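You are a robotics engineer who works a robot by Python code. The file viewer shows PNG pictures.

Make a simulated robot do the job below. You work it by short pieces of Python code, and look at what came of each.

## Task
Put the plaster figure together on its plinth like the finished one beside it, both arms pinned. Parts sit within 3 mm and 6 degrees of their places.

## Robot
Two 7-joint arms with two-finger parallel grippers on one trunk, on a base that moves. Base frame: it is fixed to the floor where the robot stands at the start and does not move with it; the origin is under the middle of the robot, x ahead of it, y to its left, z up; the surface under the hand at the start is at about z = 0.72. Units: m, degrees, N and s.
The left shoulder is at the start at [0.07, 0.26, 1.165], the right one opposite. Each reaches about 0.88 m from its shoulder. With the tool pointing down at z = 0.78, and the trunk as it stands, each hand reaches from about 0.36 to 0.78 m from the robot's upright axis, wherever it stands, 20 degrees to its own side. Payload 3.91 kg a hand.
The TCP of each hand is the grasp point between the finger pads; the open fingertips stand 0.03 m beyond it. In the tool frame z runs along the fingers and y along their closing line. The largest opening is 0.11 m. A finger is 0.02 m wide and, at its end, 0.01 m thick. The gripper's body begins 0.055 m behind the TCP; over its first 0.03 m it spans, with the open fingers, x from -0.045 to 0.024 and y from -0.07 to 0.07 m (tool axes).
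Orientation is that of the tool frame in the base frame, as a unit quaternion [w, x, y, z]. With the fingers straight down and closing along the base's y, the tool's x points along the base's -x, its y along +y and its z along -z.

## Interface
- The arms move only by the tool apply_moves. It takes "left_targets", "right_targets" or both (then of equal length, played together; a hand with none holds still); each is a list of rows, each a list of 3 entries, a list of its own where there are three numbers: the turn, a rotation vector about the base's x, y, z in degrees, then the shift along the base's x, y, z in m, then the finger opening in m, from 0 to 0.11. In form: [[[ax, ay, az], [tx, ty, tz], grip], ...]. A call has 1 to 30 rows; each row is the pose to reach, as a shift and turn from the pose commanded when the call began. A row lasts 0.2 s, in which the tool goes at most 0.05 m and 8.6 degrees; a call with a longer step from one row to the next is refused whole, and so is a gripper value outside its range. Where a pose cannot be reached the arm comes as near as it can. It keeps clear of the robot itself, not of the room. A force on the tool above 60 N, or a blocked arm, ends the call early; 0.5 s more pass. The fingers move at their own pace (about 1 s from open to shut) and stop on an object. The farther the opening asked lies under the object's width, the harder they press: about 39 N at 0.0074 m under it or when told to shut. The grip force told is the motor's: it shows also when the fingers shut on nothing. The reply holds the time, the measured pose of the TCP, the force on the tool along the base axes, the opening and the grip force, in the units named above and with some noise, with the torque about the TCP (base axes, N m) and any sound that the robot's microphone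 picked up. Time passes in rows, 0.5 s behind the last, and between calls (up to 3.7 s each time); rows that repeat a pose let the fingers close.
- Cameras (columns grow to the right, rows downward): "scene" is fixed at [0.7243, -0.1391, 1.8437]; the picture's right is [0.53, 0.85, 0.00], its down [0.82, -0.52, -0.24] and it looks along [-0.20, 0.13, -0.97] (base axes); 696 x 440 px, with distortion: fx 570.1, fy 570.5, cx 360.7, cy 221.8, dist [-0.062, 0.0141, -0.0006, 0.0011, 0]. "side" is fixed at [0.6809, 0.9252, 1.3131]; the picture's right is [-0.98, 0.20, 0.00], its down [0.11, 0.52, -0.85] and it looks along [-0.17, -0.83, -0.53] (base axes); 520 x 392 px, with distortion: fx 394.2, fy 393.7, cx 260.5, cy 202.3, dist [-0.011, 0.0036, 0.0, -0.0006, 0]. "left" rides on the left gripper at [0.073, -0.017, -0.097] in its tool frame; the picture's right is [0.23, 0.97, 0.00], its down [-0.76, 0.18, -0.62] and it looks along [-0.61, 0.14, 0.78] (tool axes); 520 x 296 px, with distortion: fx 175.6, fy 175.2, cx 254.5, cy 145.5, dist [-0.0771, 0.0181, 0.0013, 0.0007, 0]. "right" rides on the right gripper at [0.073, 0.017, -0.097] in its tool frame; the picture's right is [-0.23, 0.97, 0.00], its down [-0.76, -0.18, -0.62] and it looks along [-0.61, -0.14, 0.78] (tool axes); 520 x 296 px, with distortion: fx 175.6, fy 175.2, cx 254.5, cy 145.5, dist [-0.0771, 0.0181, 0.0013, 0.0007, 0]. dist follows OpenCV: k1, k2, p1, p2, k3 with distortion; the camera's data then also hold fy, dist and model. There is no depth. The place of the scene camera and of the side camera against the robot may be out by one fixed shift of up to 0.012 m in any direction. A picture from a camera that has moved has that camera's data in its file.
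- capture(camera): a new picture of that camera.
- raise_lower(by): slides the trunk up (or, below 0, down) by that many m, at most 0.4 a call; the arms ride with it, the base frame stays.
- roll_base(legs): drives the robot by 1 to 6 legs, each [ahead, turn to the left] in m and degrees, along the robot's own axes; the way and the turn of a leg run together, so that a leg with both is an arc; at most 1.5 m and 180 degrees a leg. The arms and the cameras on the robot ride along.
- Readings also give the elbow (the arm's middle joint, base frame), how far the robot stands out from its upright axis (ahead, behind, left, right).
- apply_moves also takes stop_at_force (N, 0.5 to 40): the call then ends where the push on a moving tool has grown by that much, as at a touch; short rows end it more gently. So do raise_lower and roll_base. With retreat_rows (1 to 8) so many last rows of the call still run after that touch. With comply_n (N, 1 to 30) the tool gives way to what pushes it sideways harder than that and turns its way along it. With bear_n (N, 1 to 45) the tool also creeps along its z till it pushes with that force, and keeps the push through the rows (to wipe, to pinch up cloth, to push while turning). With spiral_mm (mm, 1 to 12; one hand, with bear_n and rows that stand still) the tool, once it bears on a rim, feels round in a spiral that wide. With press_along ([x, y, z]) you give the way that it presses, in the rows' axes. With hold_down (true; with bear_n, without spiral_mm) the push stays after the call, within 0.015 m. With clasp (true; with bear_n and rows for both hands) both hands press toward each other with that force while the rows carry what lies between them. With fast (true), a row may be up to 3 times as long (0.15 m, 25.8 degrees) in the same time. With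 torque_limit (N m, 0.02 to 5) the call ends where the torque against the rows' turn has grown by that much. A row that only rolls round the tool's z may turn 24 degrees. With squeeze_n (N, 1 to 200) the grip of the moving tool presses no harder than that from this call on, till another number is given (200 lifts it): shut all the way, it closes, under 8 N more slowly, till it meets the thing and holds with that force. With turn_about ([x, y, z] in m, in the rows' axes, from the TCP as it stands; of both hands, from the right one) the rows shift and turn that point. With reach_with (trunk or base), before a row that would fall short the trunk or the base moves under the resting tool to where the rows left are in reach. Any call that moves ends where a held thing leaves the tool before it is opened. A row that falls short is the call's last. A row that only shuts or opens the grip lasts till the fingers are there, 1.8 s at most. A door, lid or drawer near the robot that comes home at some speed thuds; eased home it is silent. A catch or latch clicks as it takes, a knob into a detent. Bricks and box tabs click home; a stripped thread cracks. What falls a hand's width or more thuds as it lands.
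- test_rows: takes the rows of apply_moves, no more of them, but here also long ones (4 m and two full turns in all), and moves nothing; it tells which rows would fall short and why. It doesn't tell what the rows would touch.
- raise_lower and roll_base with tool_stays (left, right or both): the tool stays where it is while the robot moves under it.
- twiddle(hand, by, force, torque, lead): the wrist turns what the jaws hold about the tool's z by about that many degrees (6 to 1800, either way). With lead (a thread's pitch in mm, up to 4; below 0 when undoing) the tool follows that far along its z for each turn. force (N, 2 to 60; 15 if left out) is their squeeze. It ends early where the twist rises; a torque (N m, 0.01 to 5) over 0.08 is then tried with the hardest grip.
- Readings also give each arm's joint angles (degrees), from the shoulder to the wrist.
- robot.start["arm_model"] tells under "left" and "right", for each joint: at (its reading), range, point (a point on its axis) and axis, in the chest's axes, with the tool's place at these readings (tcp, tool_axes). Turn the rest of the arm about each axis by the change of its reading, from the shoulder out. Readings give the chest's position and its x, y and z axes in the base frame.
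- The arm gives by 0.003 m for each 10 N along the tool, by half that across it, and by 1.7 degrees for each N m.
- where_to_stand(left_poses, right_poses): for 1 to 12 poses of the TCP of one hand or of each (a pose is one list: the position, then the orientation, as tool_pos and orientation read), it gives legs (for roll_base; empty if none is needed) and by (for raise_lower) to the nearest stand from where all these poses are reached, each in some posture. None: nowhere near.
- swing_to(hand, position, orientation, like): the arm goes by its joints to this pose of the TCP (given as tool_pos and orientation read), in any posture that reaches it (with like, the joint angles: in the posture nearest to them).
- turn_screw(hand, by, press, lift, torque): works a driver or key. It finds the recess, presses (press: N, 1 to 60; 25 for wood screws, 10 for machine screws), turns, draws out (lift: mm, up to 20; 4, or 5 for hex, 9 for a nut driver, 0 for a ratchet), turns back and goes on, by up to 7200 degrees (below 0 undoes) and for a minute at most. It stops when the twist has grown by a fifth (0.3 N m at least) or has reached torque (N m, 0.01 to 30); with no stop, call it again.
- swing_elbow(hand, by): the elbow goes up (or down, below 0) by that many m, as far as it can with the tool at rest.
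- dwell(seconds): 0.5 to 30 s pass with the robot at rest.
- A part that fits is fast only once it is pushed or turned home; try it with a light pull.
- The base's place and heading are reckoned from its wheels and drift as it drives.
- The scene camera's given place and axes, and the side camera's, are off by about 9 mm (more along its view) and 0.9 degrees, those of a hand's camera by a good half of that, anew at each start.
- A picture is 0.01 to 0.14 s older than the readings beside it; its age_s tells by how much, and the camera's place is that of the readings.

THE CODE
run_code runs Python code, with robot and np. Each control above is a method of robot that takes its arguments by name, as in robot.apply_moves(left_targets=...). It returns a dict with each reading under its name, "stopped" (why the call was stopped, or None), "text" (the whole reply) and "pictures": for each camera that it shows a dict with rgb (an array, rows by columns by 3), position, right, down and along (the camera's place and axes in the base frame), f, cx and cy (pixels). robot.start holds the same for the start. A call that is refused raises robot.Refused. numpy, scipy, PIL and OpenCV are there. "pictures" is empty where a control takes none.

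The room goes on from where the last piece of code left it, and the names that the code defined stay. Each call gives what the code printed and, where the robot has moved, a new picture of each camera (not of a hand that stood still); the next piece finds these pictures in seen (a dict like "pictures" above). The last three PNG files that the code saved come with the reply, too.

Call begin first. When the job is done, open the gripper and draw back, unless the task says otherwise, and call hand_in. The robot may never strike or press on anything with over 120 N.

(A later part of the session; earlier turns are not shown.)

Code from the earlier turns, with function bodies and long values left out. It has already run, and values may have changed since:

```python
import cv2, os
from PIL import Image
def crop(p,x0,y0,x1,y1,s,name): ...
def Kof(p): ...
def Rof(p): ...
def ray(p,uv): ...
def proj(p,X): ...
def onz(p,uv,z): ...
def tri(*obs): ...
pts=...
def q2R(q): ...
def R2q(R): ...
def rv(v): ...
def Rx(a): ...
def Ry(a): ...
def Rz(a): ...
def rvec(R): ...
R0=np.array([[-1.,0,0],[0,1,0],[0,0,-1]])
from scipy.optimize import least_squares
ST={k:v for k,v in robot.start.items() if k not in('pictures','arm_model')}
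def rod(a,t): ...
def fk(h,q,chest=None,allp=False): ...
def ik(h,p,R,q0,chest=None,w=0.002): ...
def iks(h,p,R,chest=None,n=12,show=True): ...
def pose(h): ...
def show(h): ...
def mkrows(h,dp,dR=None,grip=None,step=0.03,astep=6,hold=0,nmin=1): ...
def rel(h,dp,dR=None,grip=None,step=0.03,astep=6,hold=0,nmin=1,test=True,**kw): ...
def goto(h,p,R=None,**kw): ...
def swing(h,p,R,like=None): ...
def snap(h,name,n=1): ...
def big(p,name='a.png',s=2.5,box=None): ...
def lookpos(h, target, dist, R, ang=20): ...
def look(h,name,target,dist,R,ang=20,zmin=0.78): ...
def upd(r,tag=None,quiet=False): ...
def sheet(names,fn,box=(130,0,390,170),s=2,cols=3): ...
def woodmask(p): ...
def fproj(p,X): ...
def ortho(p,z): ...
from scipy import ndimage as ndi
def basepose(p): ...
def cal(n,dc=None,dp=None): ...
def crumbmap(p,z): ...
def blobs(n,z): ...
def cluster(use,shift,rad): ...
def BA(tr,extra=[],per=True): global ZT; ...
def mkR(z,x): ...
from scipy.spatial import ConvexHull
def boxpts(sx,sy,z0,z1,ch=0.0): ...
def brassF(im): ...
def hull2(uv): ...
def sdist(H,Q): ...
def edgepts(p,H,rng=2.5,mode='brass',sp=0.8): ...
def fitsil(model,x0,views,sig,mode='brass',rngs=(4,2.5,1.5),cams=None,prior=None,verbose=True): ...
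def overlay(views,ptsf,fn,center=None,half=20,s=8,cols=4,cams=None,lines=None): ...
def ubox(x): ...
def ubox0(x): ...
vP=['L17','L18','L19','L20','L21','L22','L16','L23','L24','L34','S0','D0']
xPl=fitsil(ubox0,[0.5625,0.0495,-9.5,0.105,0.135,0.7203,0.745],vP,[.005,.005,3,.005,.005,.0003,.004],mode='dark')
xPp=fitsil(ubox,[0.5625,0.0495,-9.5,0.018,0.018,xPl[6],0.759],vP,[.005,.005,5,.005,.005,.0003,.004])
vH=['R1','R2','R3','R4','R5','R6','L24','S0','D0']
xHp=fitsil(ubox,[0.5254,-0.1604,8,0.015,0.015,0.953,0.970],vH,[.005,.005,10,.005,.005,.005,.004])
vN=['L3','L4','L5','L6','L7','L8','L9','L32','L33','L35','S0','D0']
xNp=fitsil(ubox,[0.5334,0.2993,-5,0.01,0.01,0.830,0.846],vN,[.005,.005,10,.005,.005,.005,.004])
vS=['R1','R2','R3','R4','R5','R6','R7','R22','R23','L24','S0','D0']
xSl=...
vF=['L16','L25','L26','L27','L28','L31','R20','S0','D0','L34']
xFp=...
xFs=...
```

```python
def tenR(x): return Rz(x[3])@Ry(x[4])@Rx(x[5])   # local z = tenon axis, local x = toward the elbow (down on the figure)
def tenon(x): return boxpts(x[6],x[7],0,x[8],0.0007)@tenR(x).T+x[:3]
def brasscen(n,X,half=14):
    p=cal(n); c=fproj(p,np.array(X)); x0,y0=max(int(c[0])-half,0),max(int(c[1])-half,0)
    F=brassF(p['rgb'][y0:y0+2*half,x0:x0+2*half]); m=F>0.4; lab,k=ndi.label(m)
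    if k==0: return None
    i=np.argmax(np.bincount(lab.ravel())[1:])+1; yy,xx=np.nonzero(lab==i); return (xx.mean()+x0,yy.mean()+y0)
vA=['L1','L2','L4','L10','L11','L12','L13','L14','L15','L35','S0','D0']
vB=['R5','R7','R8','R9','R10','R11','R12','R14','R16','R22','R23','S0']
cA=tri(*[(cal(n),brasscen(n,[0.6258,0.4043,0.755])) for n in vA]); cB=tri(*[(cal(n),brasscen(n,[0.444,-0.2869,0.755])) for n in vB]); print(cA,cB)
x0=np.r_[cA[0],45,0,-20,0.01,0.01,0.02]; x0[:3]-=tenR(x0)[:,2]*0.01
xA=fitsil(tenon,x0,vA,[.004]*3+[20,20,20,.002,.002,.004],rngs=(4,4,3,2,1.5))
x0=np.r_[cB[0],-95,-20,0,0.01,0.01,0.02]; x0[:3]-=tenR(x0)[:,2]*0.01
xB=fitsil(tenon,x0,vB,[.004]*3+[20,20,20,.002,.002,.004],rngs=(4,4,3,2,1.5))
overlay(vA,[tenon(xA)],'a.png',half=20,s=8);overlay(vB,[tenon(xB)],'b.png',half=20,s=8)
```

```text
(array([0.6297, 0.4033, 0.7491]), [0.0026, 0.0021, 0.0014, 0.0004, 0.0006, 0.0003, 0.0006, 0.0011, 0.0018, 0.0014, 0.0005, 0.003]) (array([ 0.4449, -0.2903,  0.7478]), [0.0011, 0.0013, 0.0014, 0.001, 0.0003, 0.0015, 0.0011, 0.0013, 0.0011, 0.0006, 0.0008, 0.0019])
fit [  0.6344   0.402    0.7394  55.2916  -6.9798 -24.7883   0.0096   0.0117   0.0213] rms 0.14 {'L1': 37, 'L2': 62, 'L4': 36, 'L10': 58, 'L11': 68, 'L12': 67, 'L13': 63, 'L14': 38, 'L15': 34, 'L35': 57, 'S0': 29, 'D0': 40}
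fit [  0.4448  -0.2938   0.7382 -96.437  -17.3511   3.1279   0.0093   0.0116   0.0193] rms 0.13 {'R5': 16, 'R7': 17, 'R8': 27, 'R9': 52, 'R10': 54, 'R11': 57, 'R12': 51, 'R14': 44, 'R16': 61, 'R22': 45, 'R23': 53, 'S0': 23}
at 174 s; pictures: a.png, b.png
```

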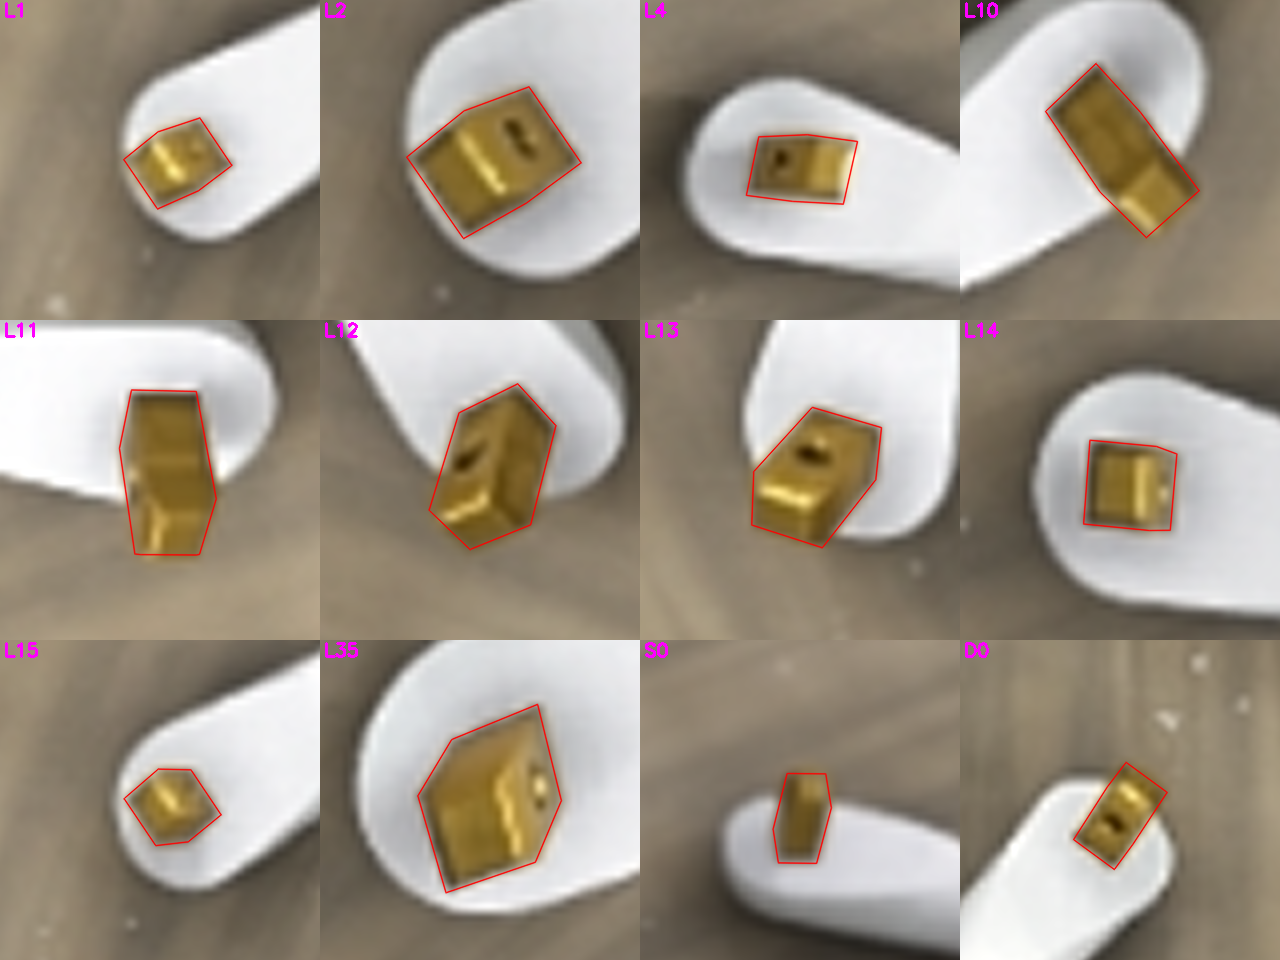

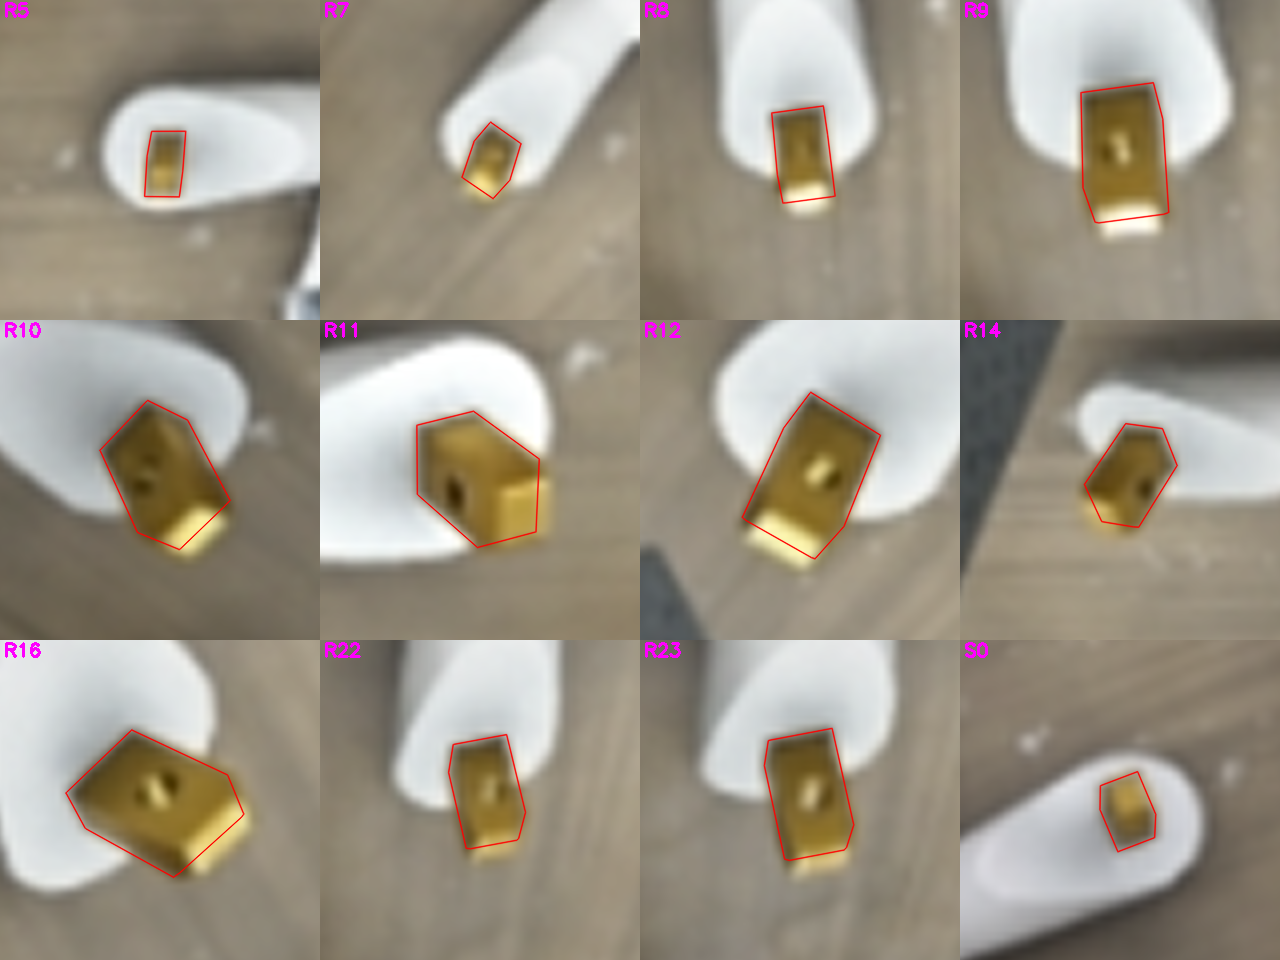

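```python
def edgepts(p,H,rng=2.5,mode='brass',sp=0.8):
    im=p['rgb'].astype(np.float32); out=[]
    ts=np.arange(-rng-1.5,rng+1.51,0.25)
    A=H;B=np.roll(H,-1,0); L=np.linalg.norm(B-A,axis=1); cum=np.r_[0,np.cumsum(L)]
    for s in np.arange(0,cum[-1],sp):
        k=min(np.searchsorted(cum,s,side='right')-1,len(L)-1); e=(B[k]-A[k])/L[k]; c=A[k]+e*(s-cum[k]); n=np.array([e[1],-e[0]])
        q=c+ts[:,None]*n
        if q.min()<0 or q[:,0].max()>im.shape[1]-1 or q[:,1].max()>im.shape[0]-1: continue
        col=np.stack([ndi.map_coordinates(im[...,j],[q[:,1],q[:,0]],order=1) for j in range(3)],1)
        G=ndi.gaussian_filter1d(col,1.5,order=1,axis=0)
        if mode=='brass':
            y=col[:,0]-col[:,2]; F=y/(col[:,0]+col[:,2]+10)
            if (F[:len(F)//2].max()<0.3 and y[:len(F)//2].max()<75) or F[-3:].mean()>0.3: continue
            gc=-ndi.gaussian_filter1d(y,2,order=1); ic=gc[6:-6].argmax()+6
            if ic in (6,len(gc)-7): continue
            g=np.linalg.norm(G,axis=1)*(np.abs(np.arange(len(ts))-ic-0.5)<=4.6)
        elif mode=='white': g=-G[:,2]
        elif mode=='dark': g=G[:,0]
        else: g=np.linalg.norm(G,axis=1)
        g2=g[6:-6]; i=g2.argmax()+6
        if g[i]<1.5 or i in(6,len(g)-7) or (mode=='brass' and (g[i-1]==0 or g[i+1]==0)): continue
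        d=(g[i-1]-g[i+1])/(2*(g[i-1]-2*g[i]+g[i+1])+1e-9)
        out.append(c+(ts[i]+0.25*d)*n)
    return np.array(out).reshape(-1,2)
xA=fitsil(tenon,xA,vA,[.004]*3+[20,20,20,.002,.002,.004],rngs=(3,2,1.5))
xB=fitsil(tenon,xB,vB,[.004]*3+[20,20,20,.002,.002,.004],rngs=(3,2,1.5))
def fib(n):
    i=np.arange(n)+.5; ph=np.arccos(1-2*i/n); th=np.pi*(1+5**.5)*i
    return np.c_[np.cos(th)*np.sin(ph),np.sin(th)*np.sin(ph),np.cos(ph)]
SPH=fib(300)
def cone(x): return np.r_[SPH*x[3]+x[:3],SPH*x[7]+x[4:7]]
def g(n,uv): return onz(cal(n),uv,0.732)
vA2=['L1','L2','L10','L11','L12','L13','L14','L15','S0','D0']
e=g('S0',(582,186)); tp=g('S0',(616,178.3))
uA=fitsil(cone,np.r_[xA[:3]-tenR(xA)[:,2]*0.004,0.017,e,0.012],vA2,[.004]*3+[.003]+[.006]*3+[.003],mode='white',rngs=(5,3,2))
fA=fitsil(cone,np.r_[uA[4:7],0.012,g('S0',(606,180)),0.008],vA2,[.002]*3+[.002]+[.003]*3+[.003],mode='white',rngs=(5,3,2))
tA=fitsil(cone,np.r_[fA[4:7],0.009,tp,0.005],vA2,[.003]*3+[.002]+[.004]*3+[.003],mode='white',rngs=(4,3,2))
vB2=['R1','R4','R7','R8','R9','R10','R11','R12','R20','R23','S0']
e=g('S0',(172.5,292)); tp=g('S0',(167.3,255))
uB=fitsil(cone,np.r_[xB[:3]-tenR(xB)[:,2]*0.004,0.017,e,0.012],vB2,[.004]*3+[.003]+[.006]*3+[.003],mode='white',rngs=(5,3,2))
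fB=fitsil(cone,np.r_[uB[4:7],0.012,g('S0',(169,266)),0.008],vB2,[.002]*3+[.002]+[.003]*3+[.003],mode='white',rngs=(5,3,2))
tB=fitsil(cone,np.r_[fB[4:7],0.009,tp,0.005],vB2,[.003]*3+[.002]+[.004]*3+[.003],mode='white',rngs=(4,3,2))
overlay(vA2,[cone(uA),cone(fA),cone(tA),tenon(xA)],'a.png',center=uA[4:7],half=66,s=3)
overlay(vB2,[cone(uB),cone(fB),cone(tB),tenon(xB)],'b.png',center=uB[4:7],half=66,s=3)
for nm,x,cs in(('A',xA,(uA,fA,tA)),('B',xB,(uB,fB,tB))):
    for c in cs: print(nm,(c[:3]-x[:3])@tenR(x),c[3],(c[4:7]-x[:3])@tenR(x),c[7])
```

```text
fit [  0.6344   0.4021   0.7394  55.7157  -7.506  -24.8012   0.0096   0.0118   0.021 ] rms 0.15 {'L1': 37, 'L2': 64, 'L4': 40, 'L10': 65, 'L11': 66, 'L12': 65, 'L13': 62, 'L14': 35, 'L15': 33, 'L35': 67, 'S0': 35, 'D0': 34}
fit [  0.4448  -0.2936   0.7381 -97.1148 -17.2505   3.0249   0.0098   0.0114   0.0215] rms 0.14 {'R5': 19, 'R7': 27, 'R8': 26, 'R9': 45, 'R10': 65, 'R11': 65, 'R12': 61, 'R14': 46, 'R16': 68, 'R22': 41, 'R23': 49, 'S0': 23}
fit [0.6353 0.4016 0.7368 0.0172 0.6878 0.451  0.7338 0.0117] rms 0.22 {'L1': 166, 'L2': 266, 'L10': 210, 'L11': 212, 'L12': 220, 'L13': 221, 'L14': 209, 'L15': 163, 'S0': 126, 'D0': 144}
fit [0.6848 0.446  0.7336 0.0122 0.7094 0.5239 0.7302 0.0065] rms 0.22 {'L1': 168, 'L2': 214, 'L10': 144, 'L11': 180, 'L12': 188, 'L13': 136, 'L14': 177, 'L15': 161, 'S0': 112, 'D0': 130}
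fit [0.7045 0.5082 0.7309 0.009  0.7102 0.5259 0.73   0.0055] rms 0.14 {'L1': 55, 'L2': 10, 'L10': 37, 'L11': 53, 'L12': 21, 'L13': 0, 'L14': 56, 'L15': 41, 'S0': 35, 'D0': 43}
fit [ 0.4449 -0.294   0.7359  0.017   0.4369 -0.3608  0.7336  0.012 ] rms 0.22 {'R1': 126, 'R4': 107, 'R7': 104, 'R8': 135, 'R9': 181, 'R10': 180, 'R11': 186, 'R12': 199, 'R20': 106, 'R23': 148, 'S0': 132}
fit [ 0.4378 -0.3599  0.7336  0.0124  0.3644 -0.3357  0.7285  0.0066] rms 0.27 {'R1': 114, 'R4': 89, 'R7': 97, 'R8': 142, 'R9': 197, 'R10': 205, 'R11': 202, 'R12': 196, 'R20': 96, 'R23': 182, 'S0': 119}
fit [ 0.3627 -0.3353  0.7284  0.0057  0.3837 -0.3421  0.7298  0.0101] rms 0.14 {'R1': 42, 'R4': 45, 'R7': 36, 'R8': 55, 'R9': 76, 'R10': 86, 'R11': 88, 'R12': 67, 'R20': 37, 'R23': 70, 'S0': 46}
A [-0.0003  0.0002 -0.0028] 0.017189012308463997 [ 0.0691 -0.0088 -0.0204] 0.011730293301674822
A [ 0.0633 -0.0094 -0.02  ] 0.012217769223282804 [ 0.1404  0.0177 -0.0225] 0.006503095483878101
A [ 0.1249  0.0122 -0.022 ] 0.009023511121915524 [ 0.1425  0.0184 -0.0227] 0.005473157435546899
B [-0.0003 -0.     -0.0022] 0.016986708652444744 [ 0.0633 -0.0009 -0.0243] 0.012024592408977228
B [ 0.0623 -0.0001 -0.0241] 0.012375211310950998 [ 0.0466 -0.0758 -0.0205] 0.006636749162592433
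B [ 0.0463 -0.0776 -0.0204] 0.005650448116145807 [ 0.0507 -0.0559 -0.0215] 0.010064973301690596
at 174 s; pictures: a.png, b.png
```

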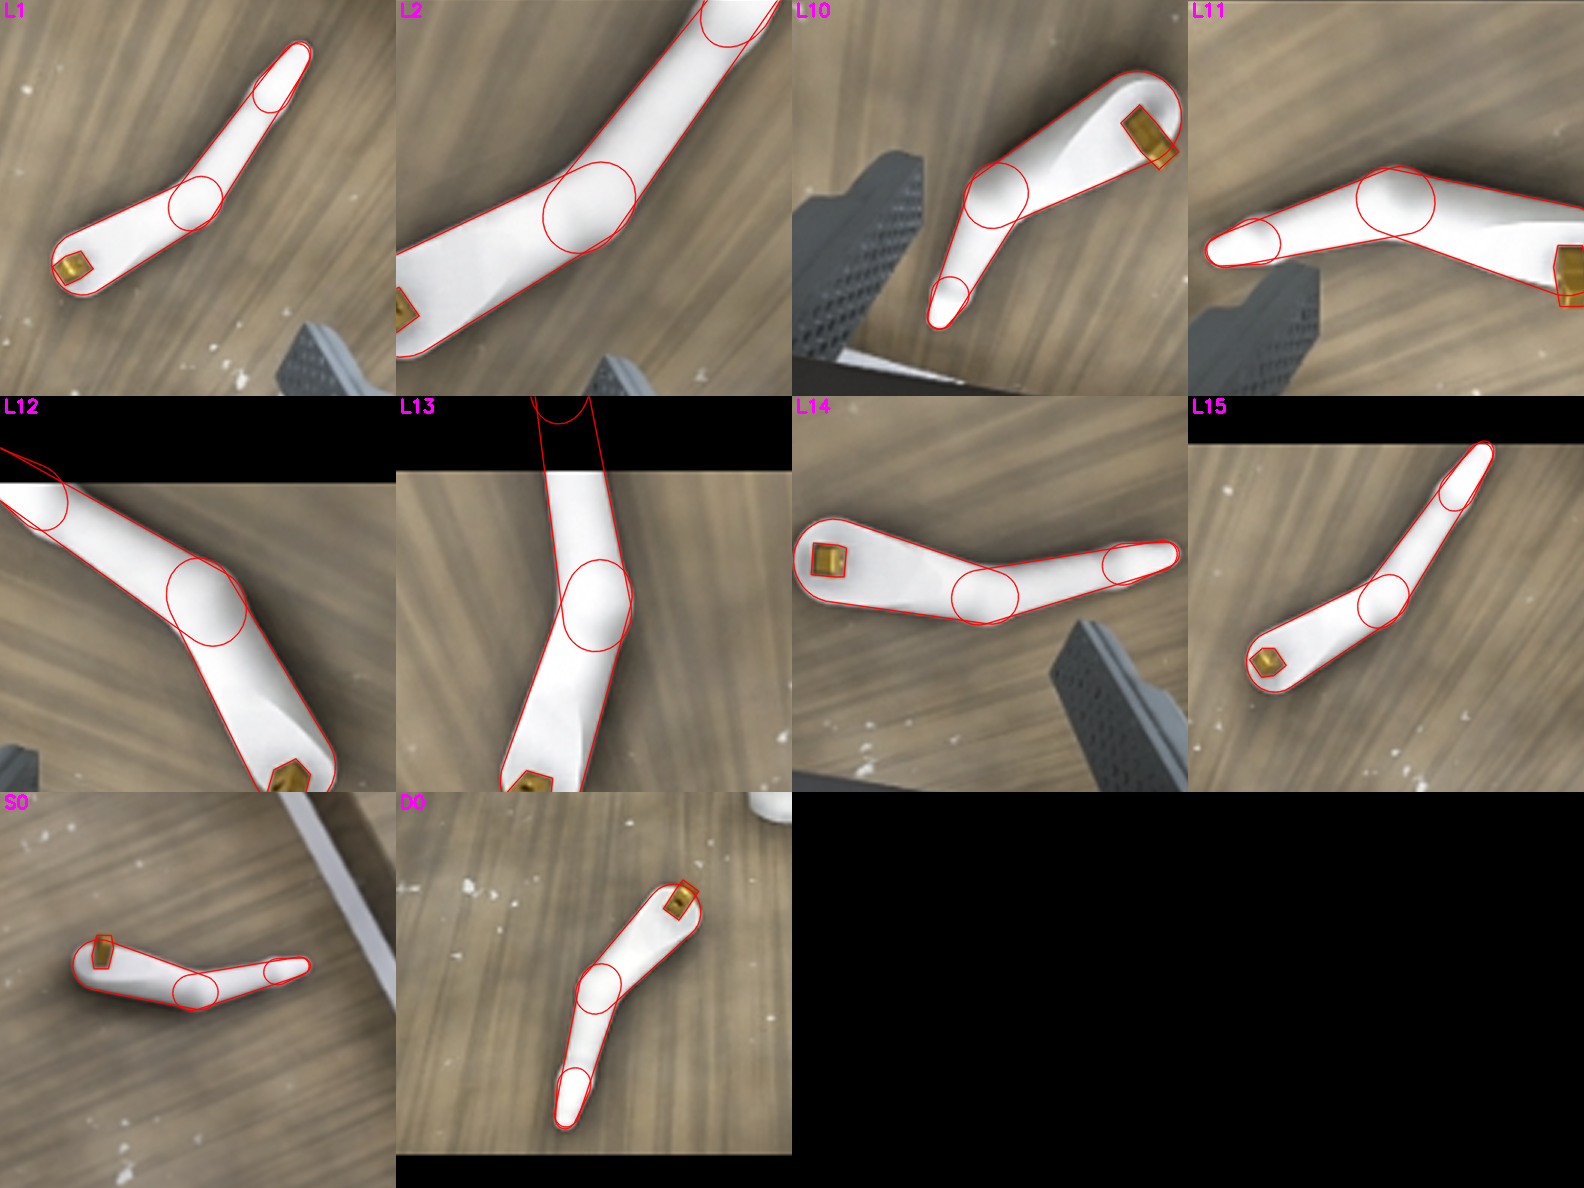

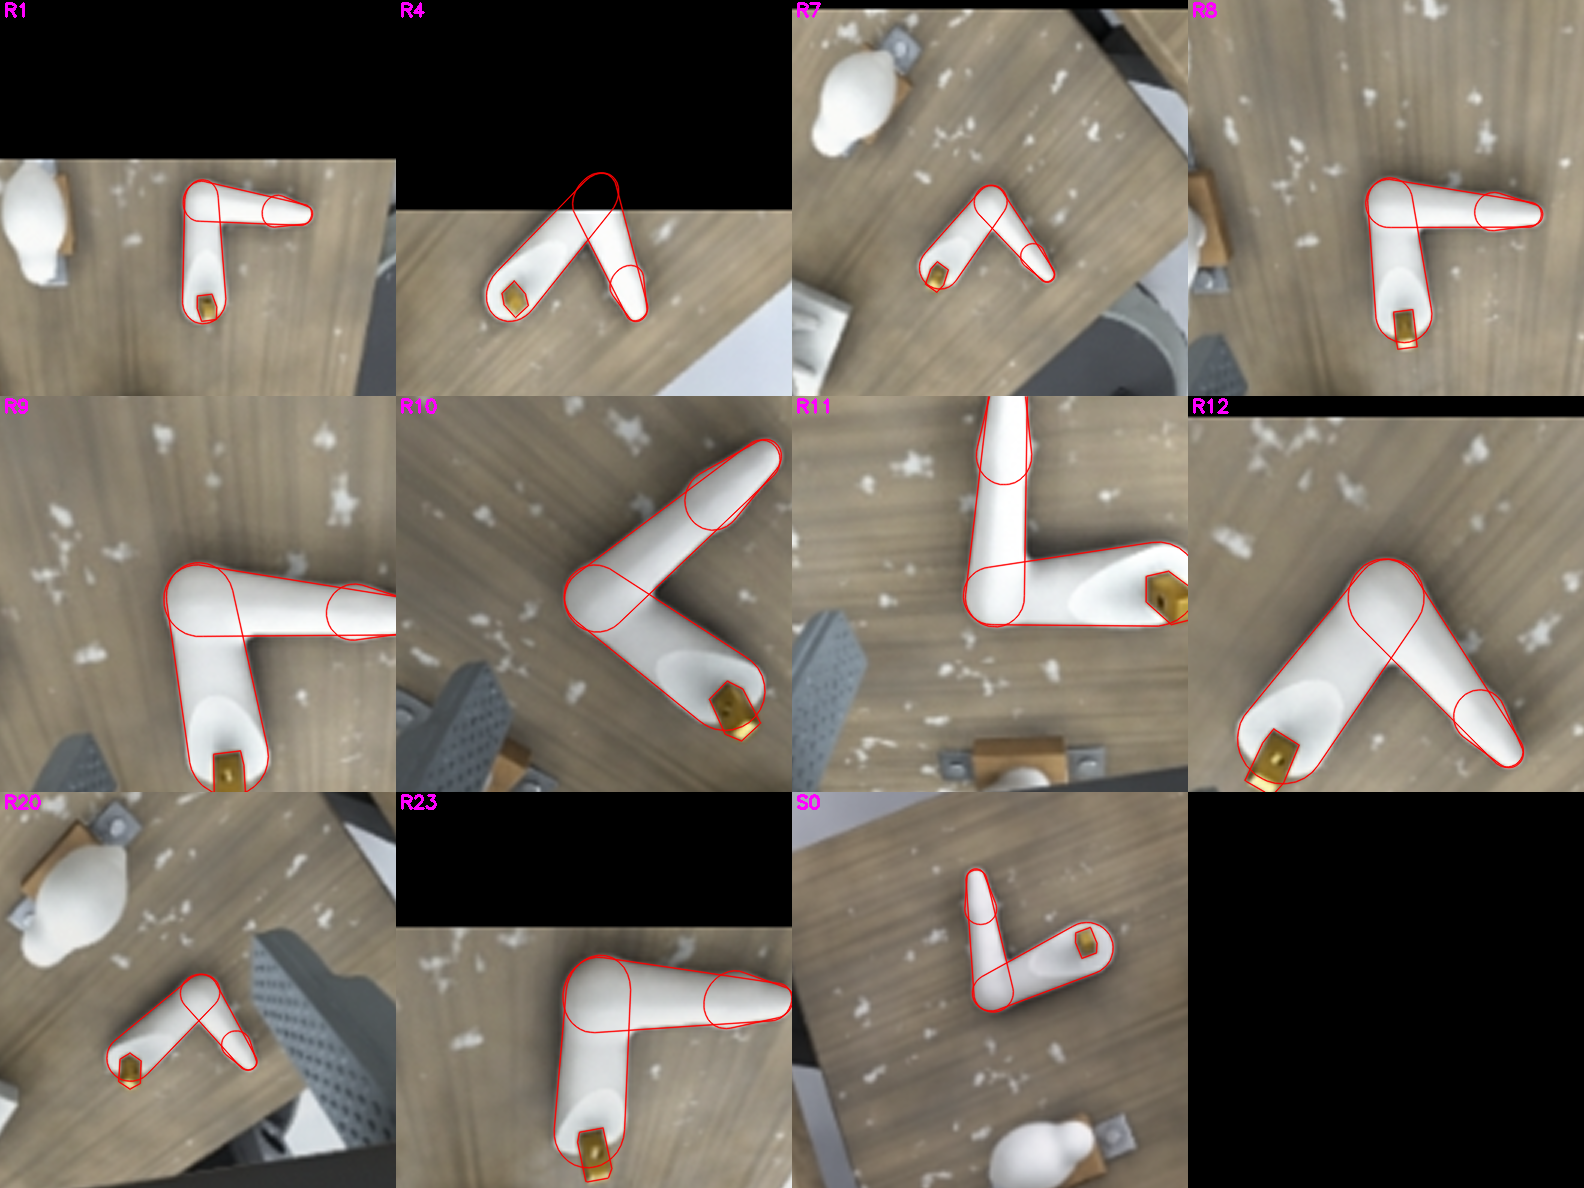

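```python
def darkcen(n,X,half=5,p=None):
    p=p or cal(n); c=fproj(p,np.array(X,float)); im=p['rgb'].astype(float).mean(2)
    for it in range(2):
        x0,y0=int(round(c[0]))-half,int(round(c[1]))-half
        w=im[y0:y0+2*half+1,x0:x0+2*half+1]; bg=np.percentile(w,60); d=np.clip(bg-w-0.3*(bg-w.min()),0,None)
        lab,k=ndi.label(d>0); d=d*(lab==lab.ravel()[d.argmax()])
        yy,xx=np.mgrid[:d.shape[0],:d.shape[1]]; c=np.array([(xx*d).sum()/d.sum()+x0,(yy*d).sum()/d.sum()+y0])
    return c
vT=['L3','L4','L5','L6','L7','L8','L9','L32','L33','L24','S0']
H1=tri(*[(cal(n),darkcen(n,[0.4976,0.3014,0.8209],4)) for n in vT]); H2=tri(*[(cal(n),darkcen(n,[0.5687,0.2955,0.8207],4)) for n in vT]); print(H1,H2)
H1,H2=H1[0],H2[0]; d=H2-H1; print(np.linalg.norm(d),np.degrees(np.arctan2(d[1],d[0])),(H1+H2)/2)
th=np.linspace(0,2*np.pi,48,endpoint=False)
def shcyl(x): # cx,cy,yaw,z,halfw,r
    c=np.c_[np.zeros(48),np.cos(th)*x[5],np.sin(th)*x[5]]
    return np.r_[c+[x[4],0,0],c-[x[4],0,0]]@Rz(x[2]).T+[x[0],x[1],x[3]]
xSh=fitsil(shcyl,[0.5333,0.2985,-4.7,0.804,0.047,0.017],vT+['L35','D0'],[.002,.002,2,.003,.003,.003],mode='white',rngs=(3,2,1.5))
overlay(vT+['L35'],[shcyl(xSh),np.array([H1,H2])],'a.png',half=56,s=3)
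def pinm(x): # cx,cy,ztop,r,h
    c=np.c_[np.cos(th),np.sin(th),np.zeros(48)]
    return np.r_[c*(x[3]-0.001),c*x[3]-[0,0,0.001],c*x[3]-[0,0,x[4]]]+x[:3]
vQ=['R2','R17','R18','R19','R20','R22','R24','L24','L27','S0','D0']
xP1=fitsil(pinm,[0.6658,-0.1874,0.777,0.006,0.014],vQ,[.003,.003,.004,.002,.003],rngs=(3,2,1.5))
xP2=fitsil(pinm,[0.6539,-0.2563,0.777,0.006,0.014],vQ,[.003,.003,.004,.002,.003],rngs=(3,2,1.5))
overlay(vQ,[pinm(xP2)],'b.png',half=16,s=10)
vG=['L28','L29','L30','S0','D0']
xG1=fitsil(pinm,[0.8622,0.0542,1.101,0.006,0.014],vG,[.003,.003,.004,.002,.003],rngs=(3,2,1.5))
xG2=fitsil(pinm,[0.9301,0.036,1.101,0.006,0.014],['S0','D0','L28'],[.003,.003,.004,.002,.003],rngs=(3,2,1.5))
overlay(vG,[pinm(xG1)],'c.png',half=16,s=10,cols=5)
```

```text
(array([0.4986, 0.3003, 0.8216]), [0.0003, 0.0005, 0.0003, 0.0004, 0.0004, 0.0002, 0.0003, 0.0003, 0.0002, 0.0002, 0.0003]) (array([0.5684, 0.2949, 0.8215]), [0.0005, 0.0005, 0.0003, 0.0001, 0.0004, 0.0003, 0.0005, 0.0002, 0.0004, 0.0002, 0.0003])
0.0700507562872353 -4.485008418527501 [0.5335 0.2976 0.8216]
fit [ 0.5335  0.2978 -4.5816  0.8047  0.0469  0.0177] rms 0.23 {'L3': 178, 'L4': 172, 'L5': 151, 'L6': 188, 'L7': 177, 'L8': 150, 'L9': 154, 'L32': 216, 'L33': 131, 'L24': 133, 'S0': 86, 'L35': 146, 'D0': 107}
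fit [ 0.6659 -0.1876  0.7782  0.0057  0.0145] rms 0.27 {'R2': 16, 'R17': 17, 'R18': 29, 'R19': 33, 'R20': 22, 'R22': 20, 'R24': 40, 'L24': 21, 'L27': 9, 'S0': 26, 'D0': 13}
fit [ 0.6541 -0.2568  0.7789  0.0053  0.0158] rms 0.37 {'R2': 12, 'R17': 19, 'R18': 20, 'R19': 25, 'R20': 20, 'R22': 16, 'R24': 33, 'L24': 34, 'L27': 21, 'S0': 27, 'D0': 15}
fit [0.8636 0.0547 1.1007 0.0063 0.0131] rms 0.17 {'L28': 38, 'L29': 33, 'L30': 37, 'S0': 27, 'D0': 31}
fit [0.931  0.0361 1.1012 0.0061 0.0135] rms 0.21 {'S0': 41, 'D0': 30, 'L28': 11}
at 174 s; pictures: a.png, b.png, c.png
```

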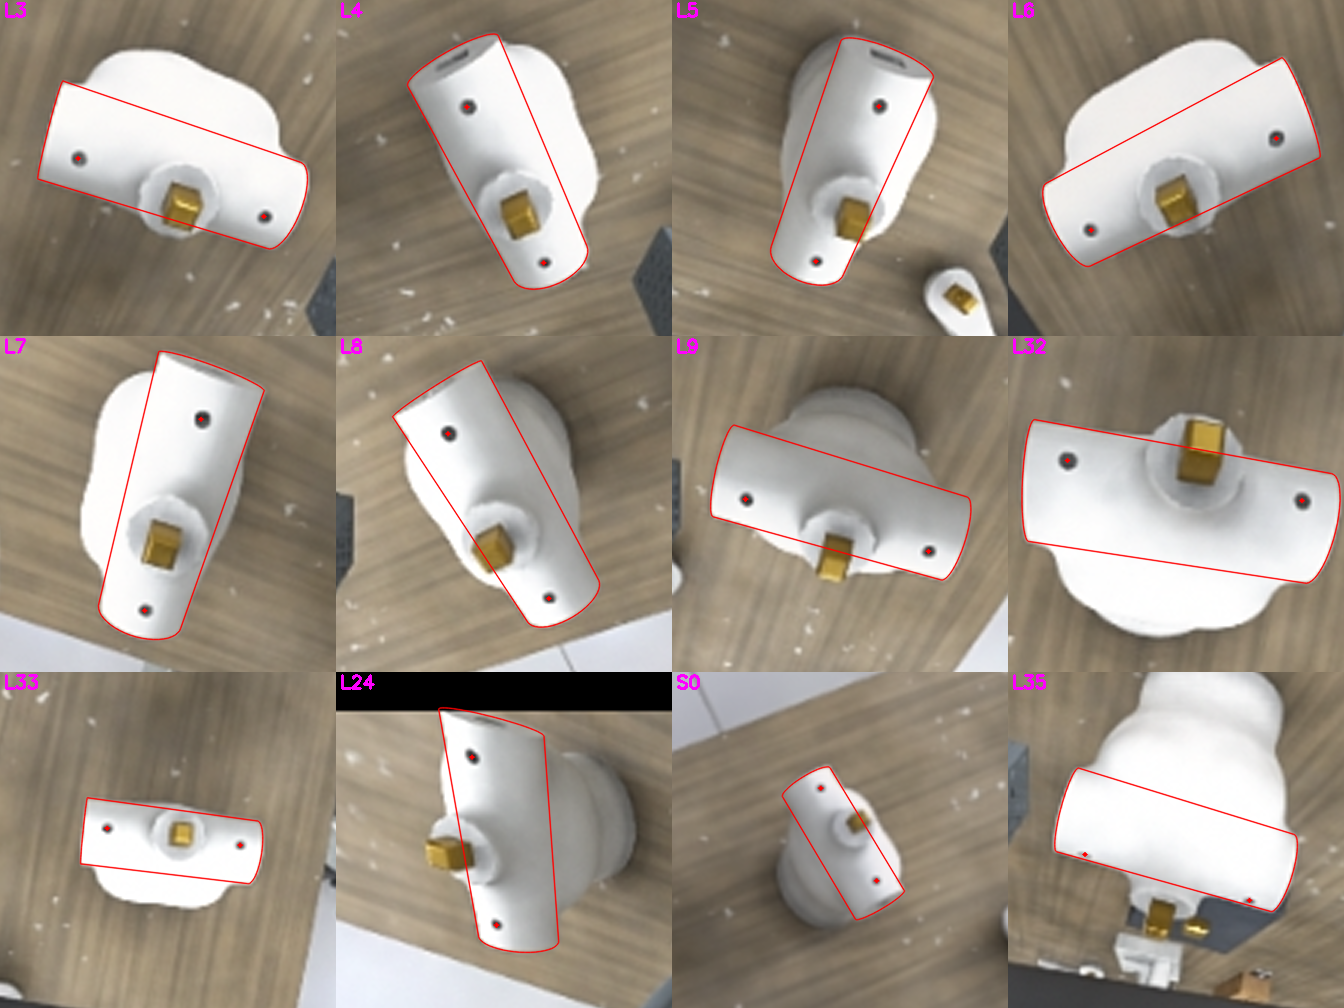

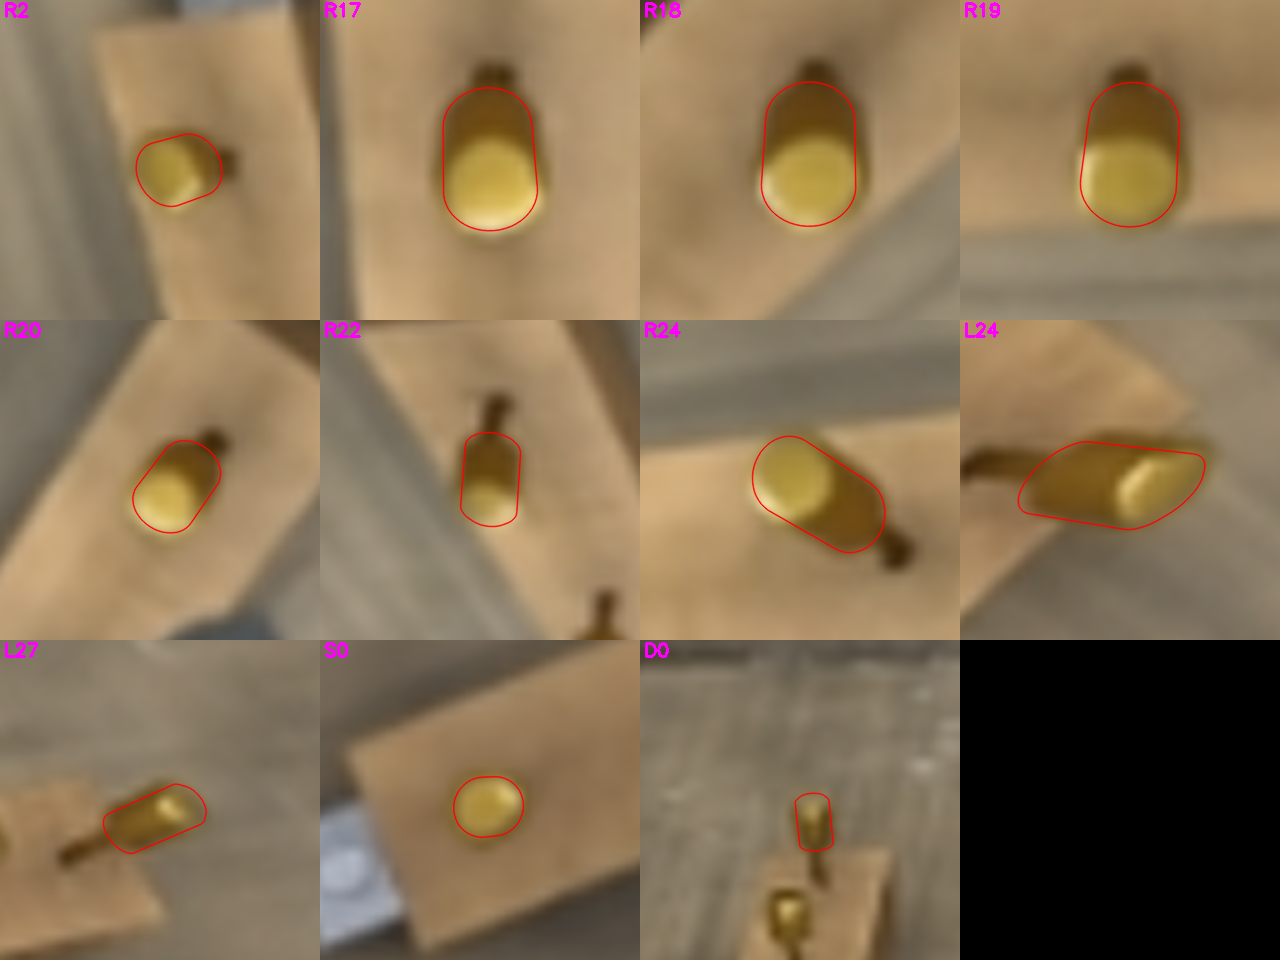

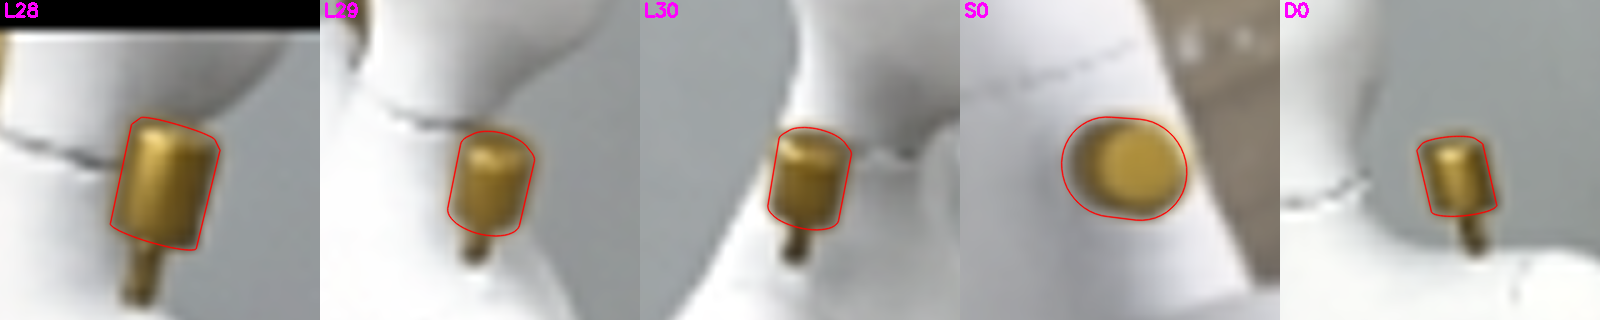

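```python
def ell(x): return (SPH*x[4:7])@Rz(x[3]).T+x[:3]
def sph(x): return SPH*x[3]+x[:3]
vHd=['R1','R3','R7','R8','R13','R14','R15','R16','R20','R22','R23','R24','S0','D0','L24']
b=tri((cal('S0'),(200,341.5)),(cal('D0'),(222,134)))[0]; c=tri((cal('S0'),(187,348.5)),(cal('D0'),(222.5,134)))[0]; print(b,c)
xHd=fitsil(ell,np.r_[c,-9.5,0.019,0.022,0.025],vHd,[.004]*3+[5,.003,.003,.004],mode='white',rngs=(5,3,2))
xBn=fitsil(sph,np.r_[b,0.011],vHd,[.004]*3+[.003],mode='white',rngs=(4,3,2))
overlay(vHd,[ell(xHd),sph(xBn)],'a.png',half=36,s=4,cols=5)
vFh=['L29','L30','S0','D0']
b=tri((cal('S0'),(570,398.5)),(cal('D0'),(58.5,57.5)))[0]; c=tri((cal('S0'),(548,404)),(cal('D0'),(65.5,58)))[0]; print(b,c)
yHd=fitsil(ell,np.r_[c,-15.5,xHd[4:]],vFh,[.004]*3+[1,.001,.001,.001],mode='any',rngs=(4,3,2))
yBn=fitsil(sph,np.r_[b,xBn[3]],vFh,[.004]*3+[.001],mode='any',rngs=(3,2,1.5))
overlay(vFh,[ell(yHd),sph(yBn)],'b.png',half=36,s=5,cols=4)
for a,b in((xHd,xBn),(yHd,yBn)):
    d=b[:3]-a[:3]; print(d,np.degrees(np.arctan2(d[1],d[0])))
xSt=fitsil(ubox0,[xHd[0],xHd[1],-9.5,0.036,0.044,0.7203,0.74],vHd,[.003,.003,3,.005,.005,.0003,.005],mode='any',rngs=(4,3,2))
overlay(vHd,[ubox0(xSt)],'c.png',half=36,s=4,cols=5)
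```

```text
[ 0.5557 -0.348   0.7865] [ 0.5517 -0.3771  0.7746]
fit [ 0.5514 -0.3778  0.7716 -9.3144  0.0209  0.028   0.0346] rms 0.33 {'R1': 81, 'R3': 111, 'R7': 87, 'R8': 119, 'R13': 127, 'R14': 137, 'R15': 136, 'R16': 129, 'R20': 108, 'R22': 119, 'R23': 167, 'R24': 122, 'S0': 90, 'D0': 58, 'L24': 113}
fit [ 0.556  -0.3505  0.7836  0.0123] rms 0.19 {'R1': 35, 'R3': 40, 'R7': 34, 'R8': 43, 'R13': 50, 'R14': 45, 'R15': 50, 'R16': 51, 'R20': 35, 'R22': 46, 'R23': 52, 'R24': 50, 'S0': 34, 'D0': 20, 'L24': 63}
[0.904  0.0682 1.1395] [0.897  0.0437 1.1331]
fit [  0.8962   0.0417   1.1308 -15.529    0.0213   0.0263   0.029 ] rms 0.37 {'L29': 116, 'L30': 100, 'S0': 149, 'D0': 89}
fit [0.903  0.0677 1.1399 0.0129] rms 0.37 {'L29': 46, 'L30': 44, 'S0': 54, 'D0': 45}
[0.0046 0.0273 0.012 ] 80.3727962490966
[0.0068 0.026  0.0091] 75.31771085596529
fit [ 0.5516 -0.3768 -9.7599  0.0386  0.0518  0.7321  0.736 ] rms 0.43 {'R1': 65, 'R3': 70, 'R7': 69, 'R8': 86, 'R13': 96, 'R14': 86, 'R15': 80, 'R16': 91, 'R20': 63, 'R22': 42, 'R23': 103, 'R24': 74, 'S0': 84, 'D0': 28, 'L24': 66}
at 174 s; pictures: a.png, b.png, c.png
```

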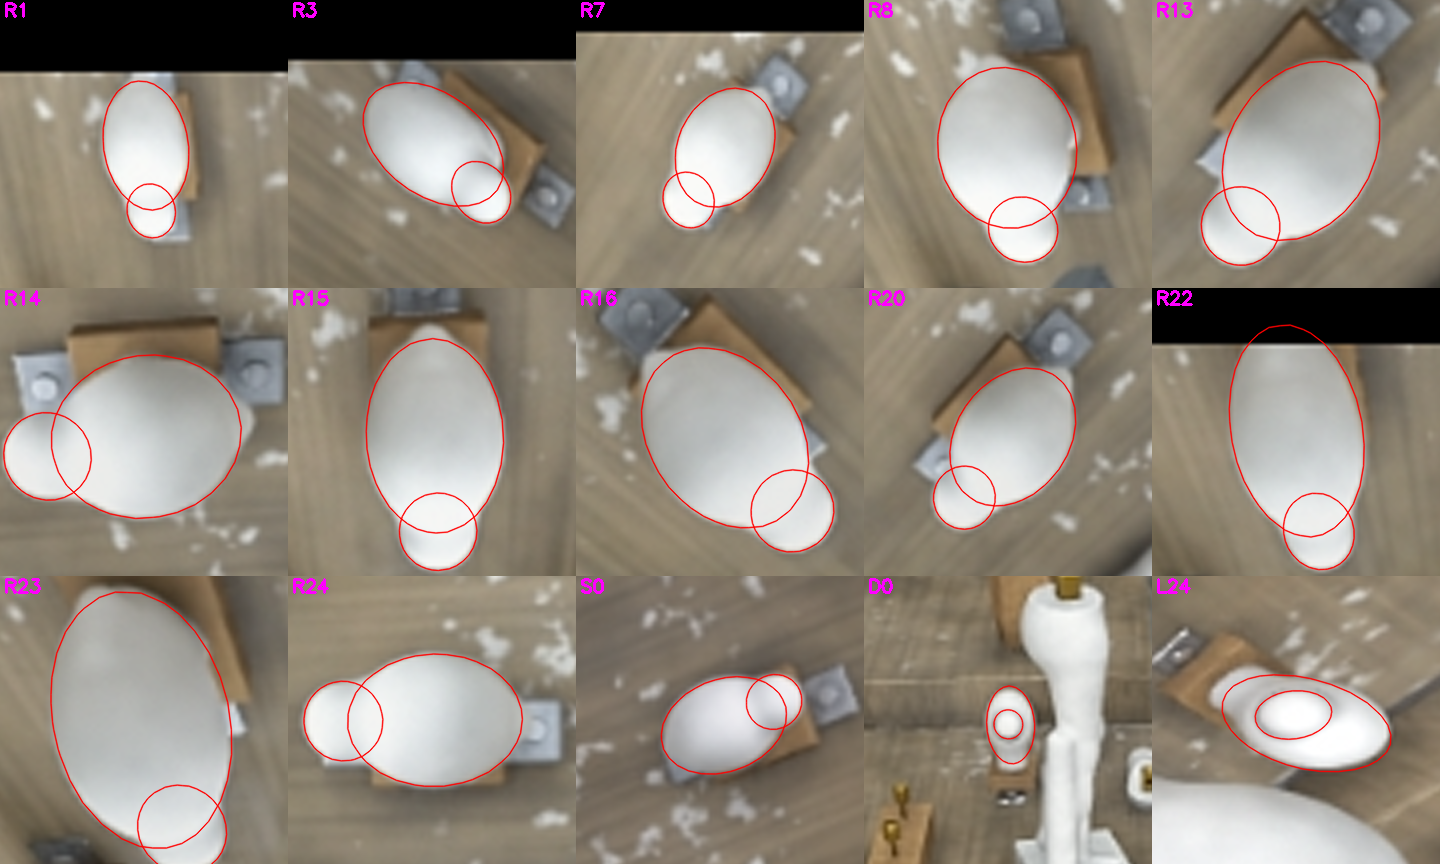

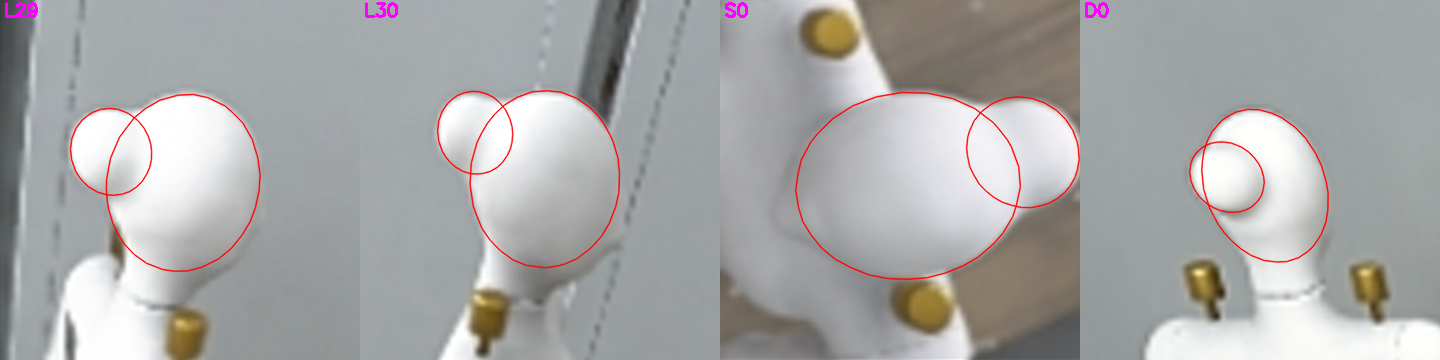

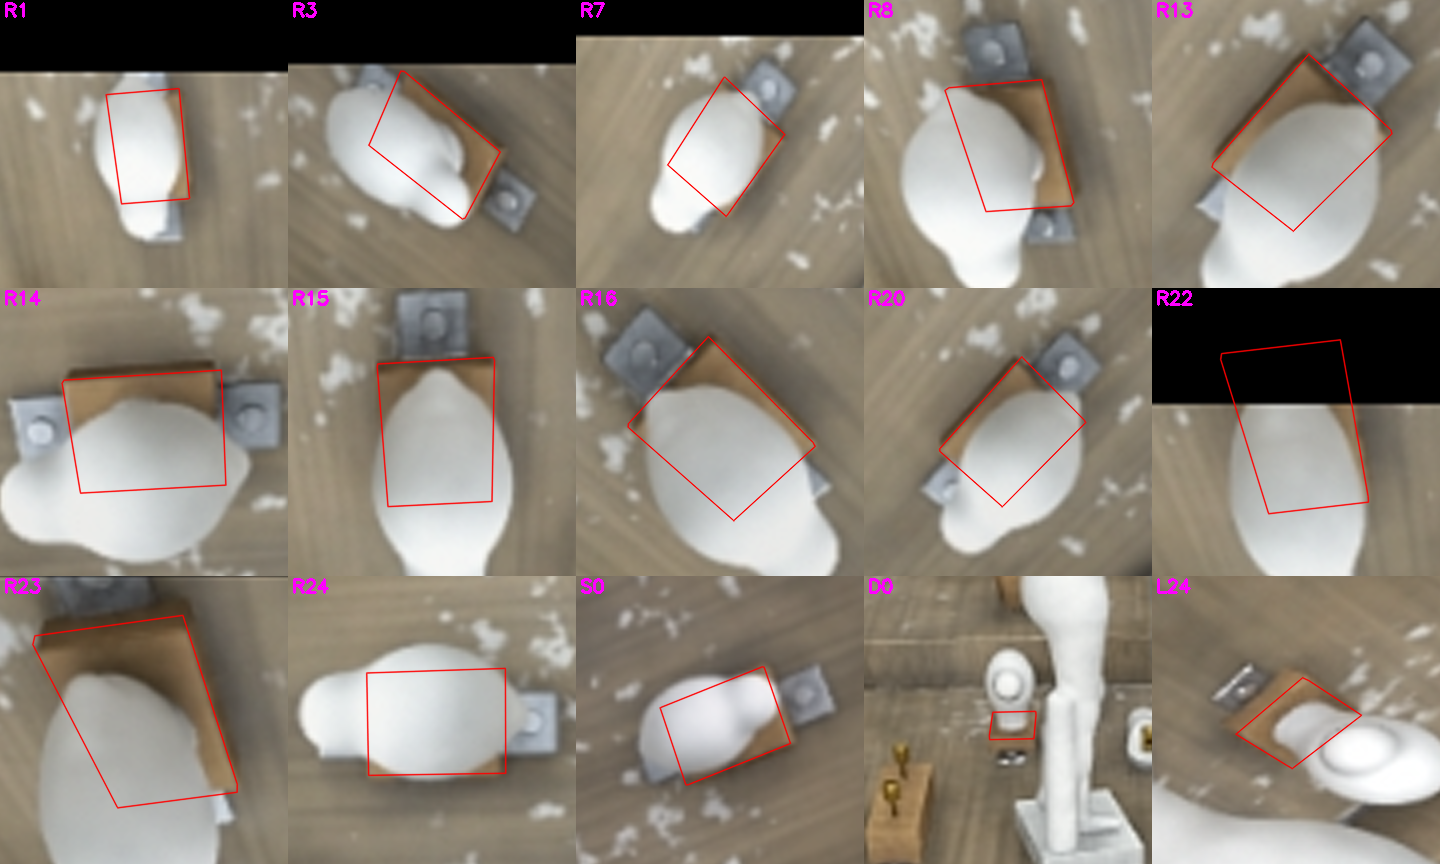

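```python
def hip(x):
    E=(fib(1500)*x[3:6])@Rz(4.8).T+x[:3]; E[:,2]=np.minimum(E[:,2],0.952); return E
vH2=['R1','R2','R3','R4','R5','R6','L24','S0','D0','R22','R7']
xHi=fitsil(hip,[0.528,-0.162,0.932,0.028,0.039,0.035],vH2[:9],[.003,.003,.005,.004,.004,.005],mode='white',rngs=(5,3,2))
overlay(vH2[:9],[hip(xHi)],'a.png',half=45,s=4,cols=4)
print(ST['chest position'],ST['trunk travel left (down, up)'])
for p,y in(([0.527,-0.162,0.935],94.8),([0.5626,0.048,0.99],80.5),([0.5626,0.048,0.96],80.5)):
    iks('right',p,Rz(y)@R0,n=6)
```

```text
fit [ 0.5285 -0.162   0.9257  0.0313  0.0426  0.0435] rms 0.46 {'R1': 135, 'R2': 164, 'R3': 181, 'R4': 174, 'R5': 202, 'R6': 237, 'L24': 181, 'S0': 144, 'D0': 79}
[0.0004, 0.0006, 1.2966] [-0.8, 0.14]
   right [  94.   18. -118.   94.  -63.    2.   70.] 0.0001 margin 21 elbow [ 0.44 -0.35  1.31]
   right [  98.  -14. -119.   61.  -66.   21.   87.] 0.0004 margin 9 elbow [ 0.43 -0.14  1.33]
   right [  93.  -15. -119.   58.  -66.   18.   85.] 0.0005 margin 8 elbow [ 0.43 -0.14  1.3 ]
   right [  40.  -21.  -28.   70.    9. -115.  -54.] 0.0016 margin 0 elbow [ 0.32 -0.11  1.05]
at 174 s; pictures: a.png
```

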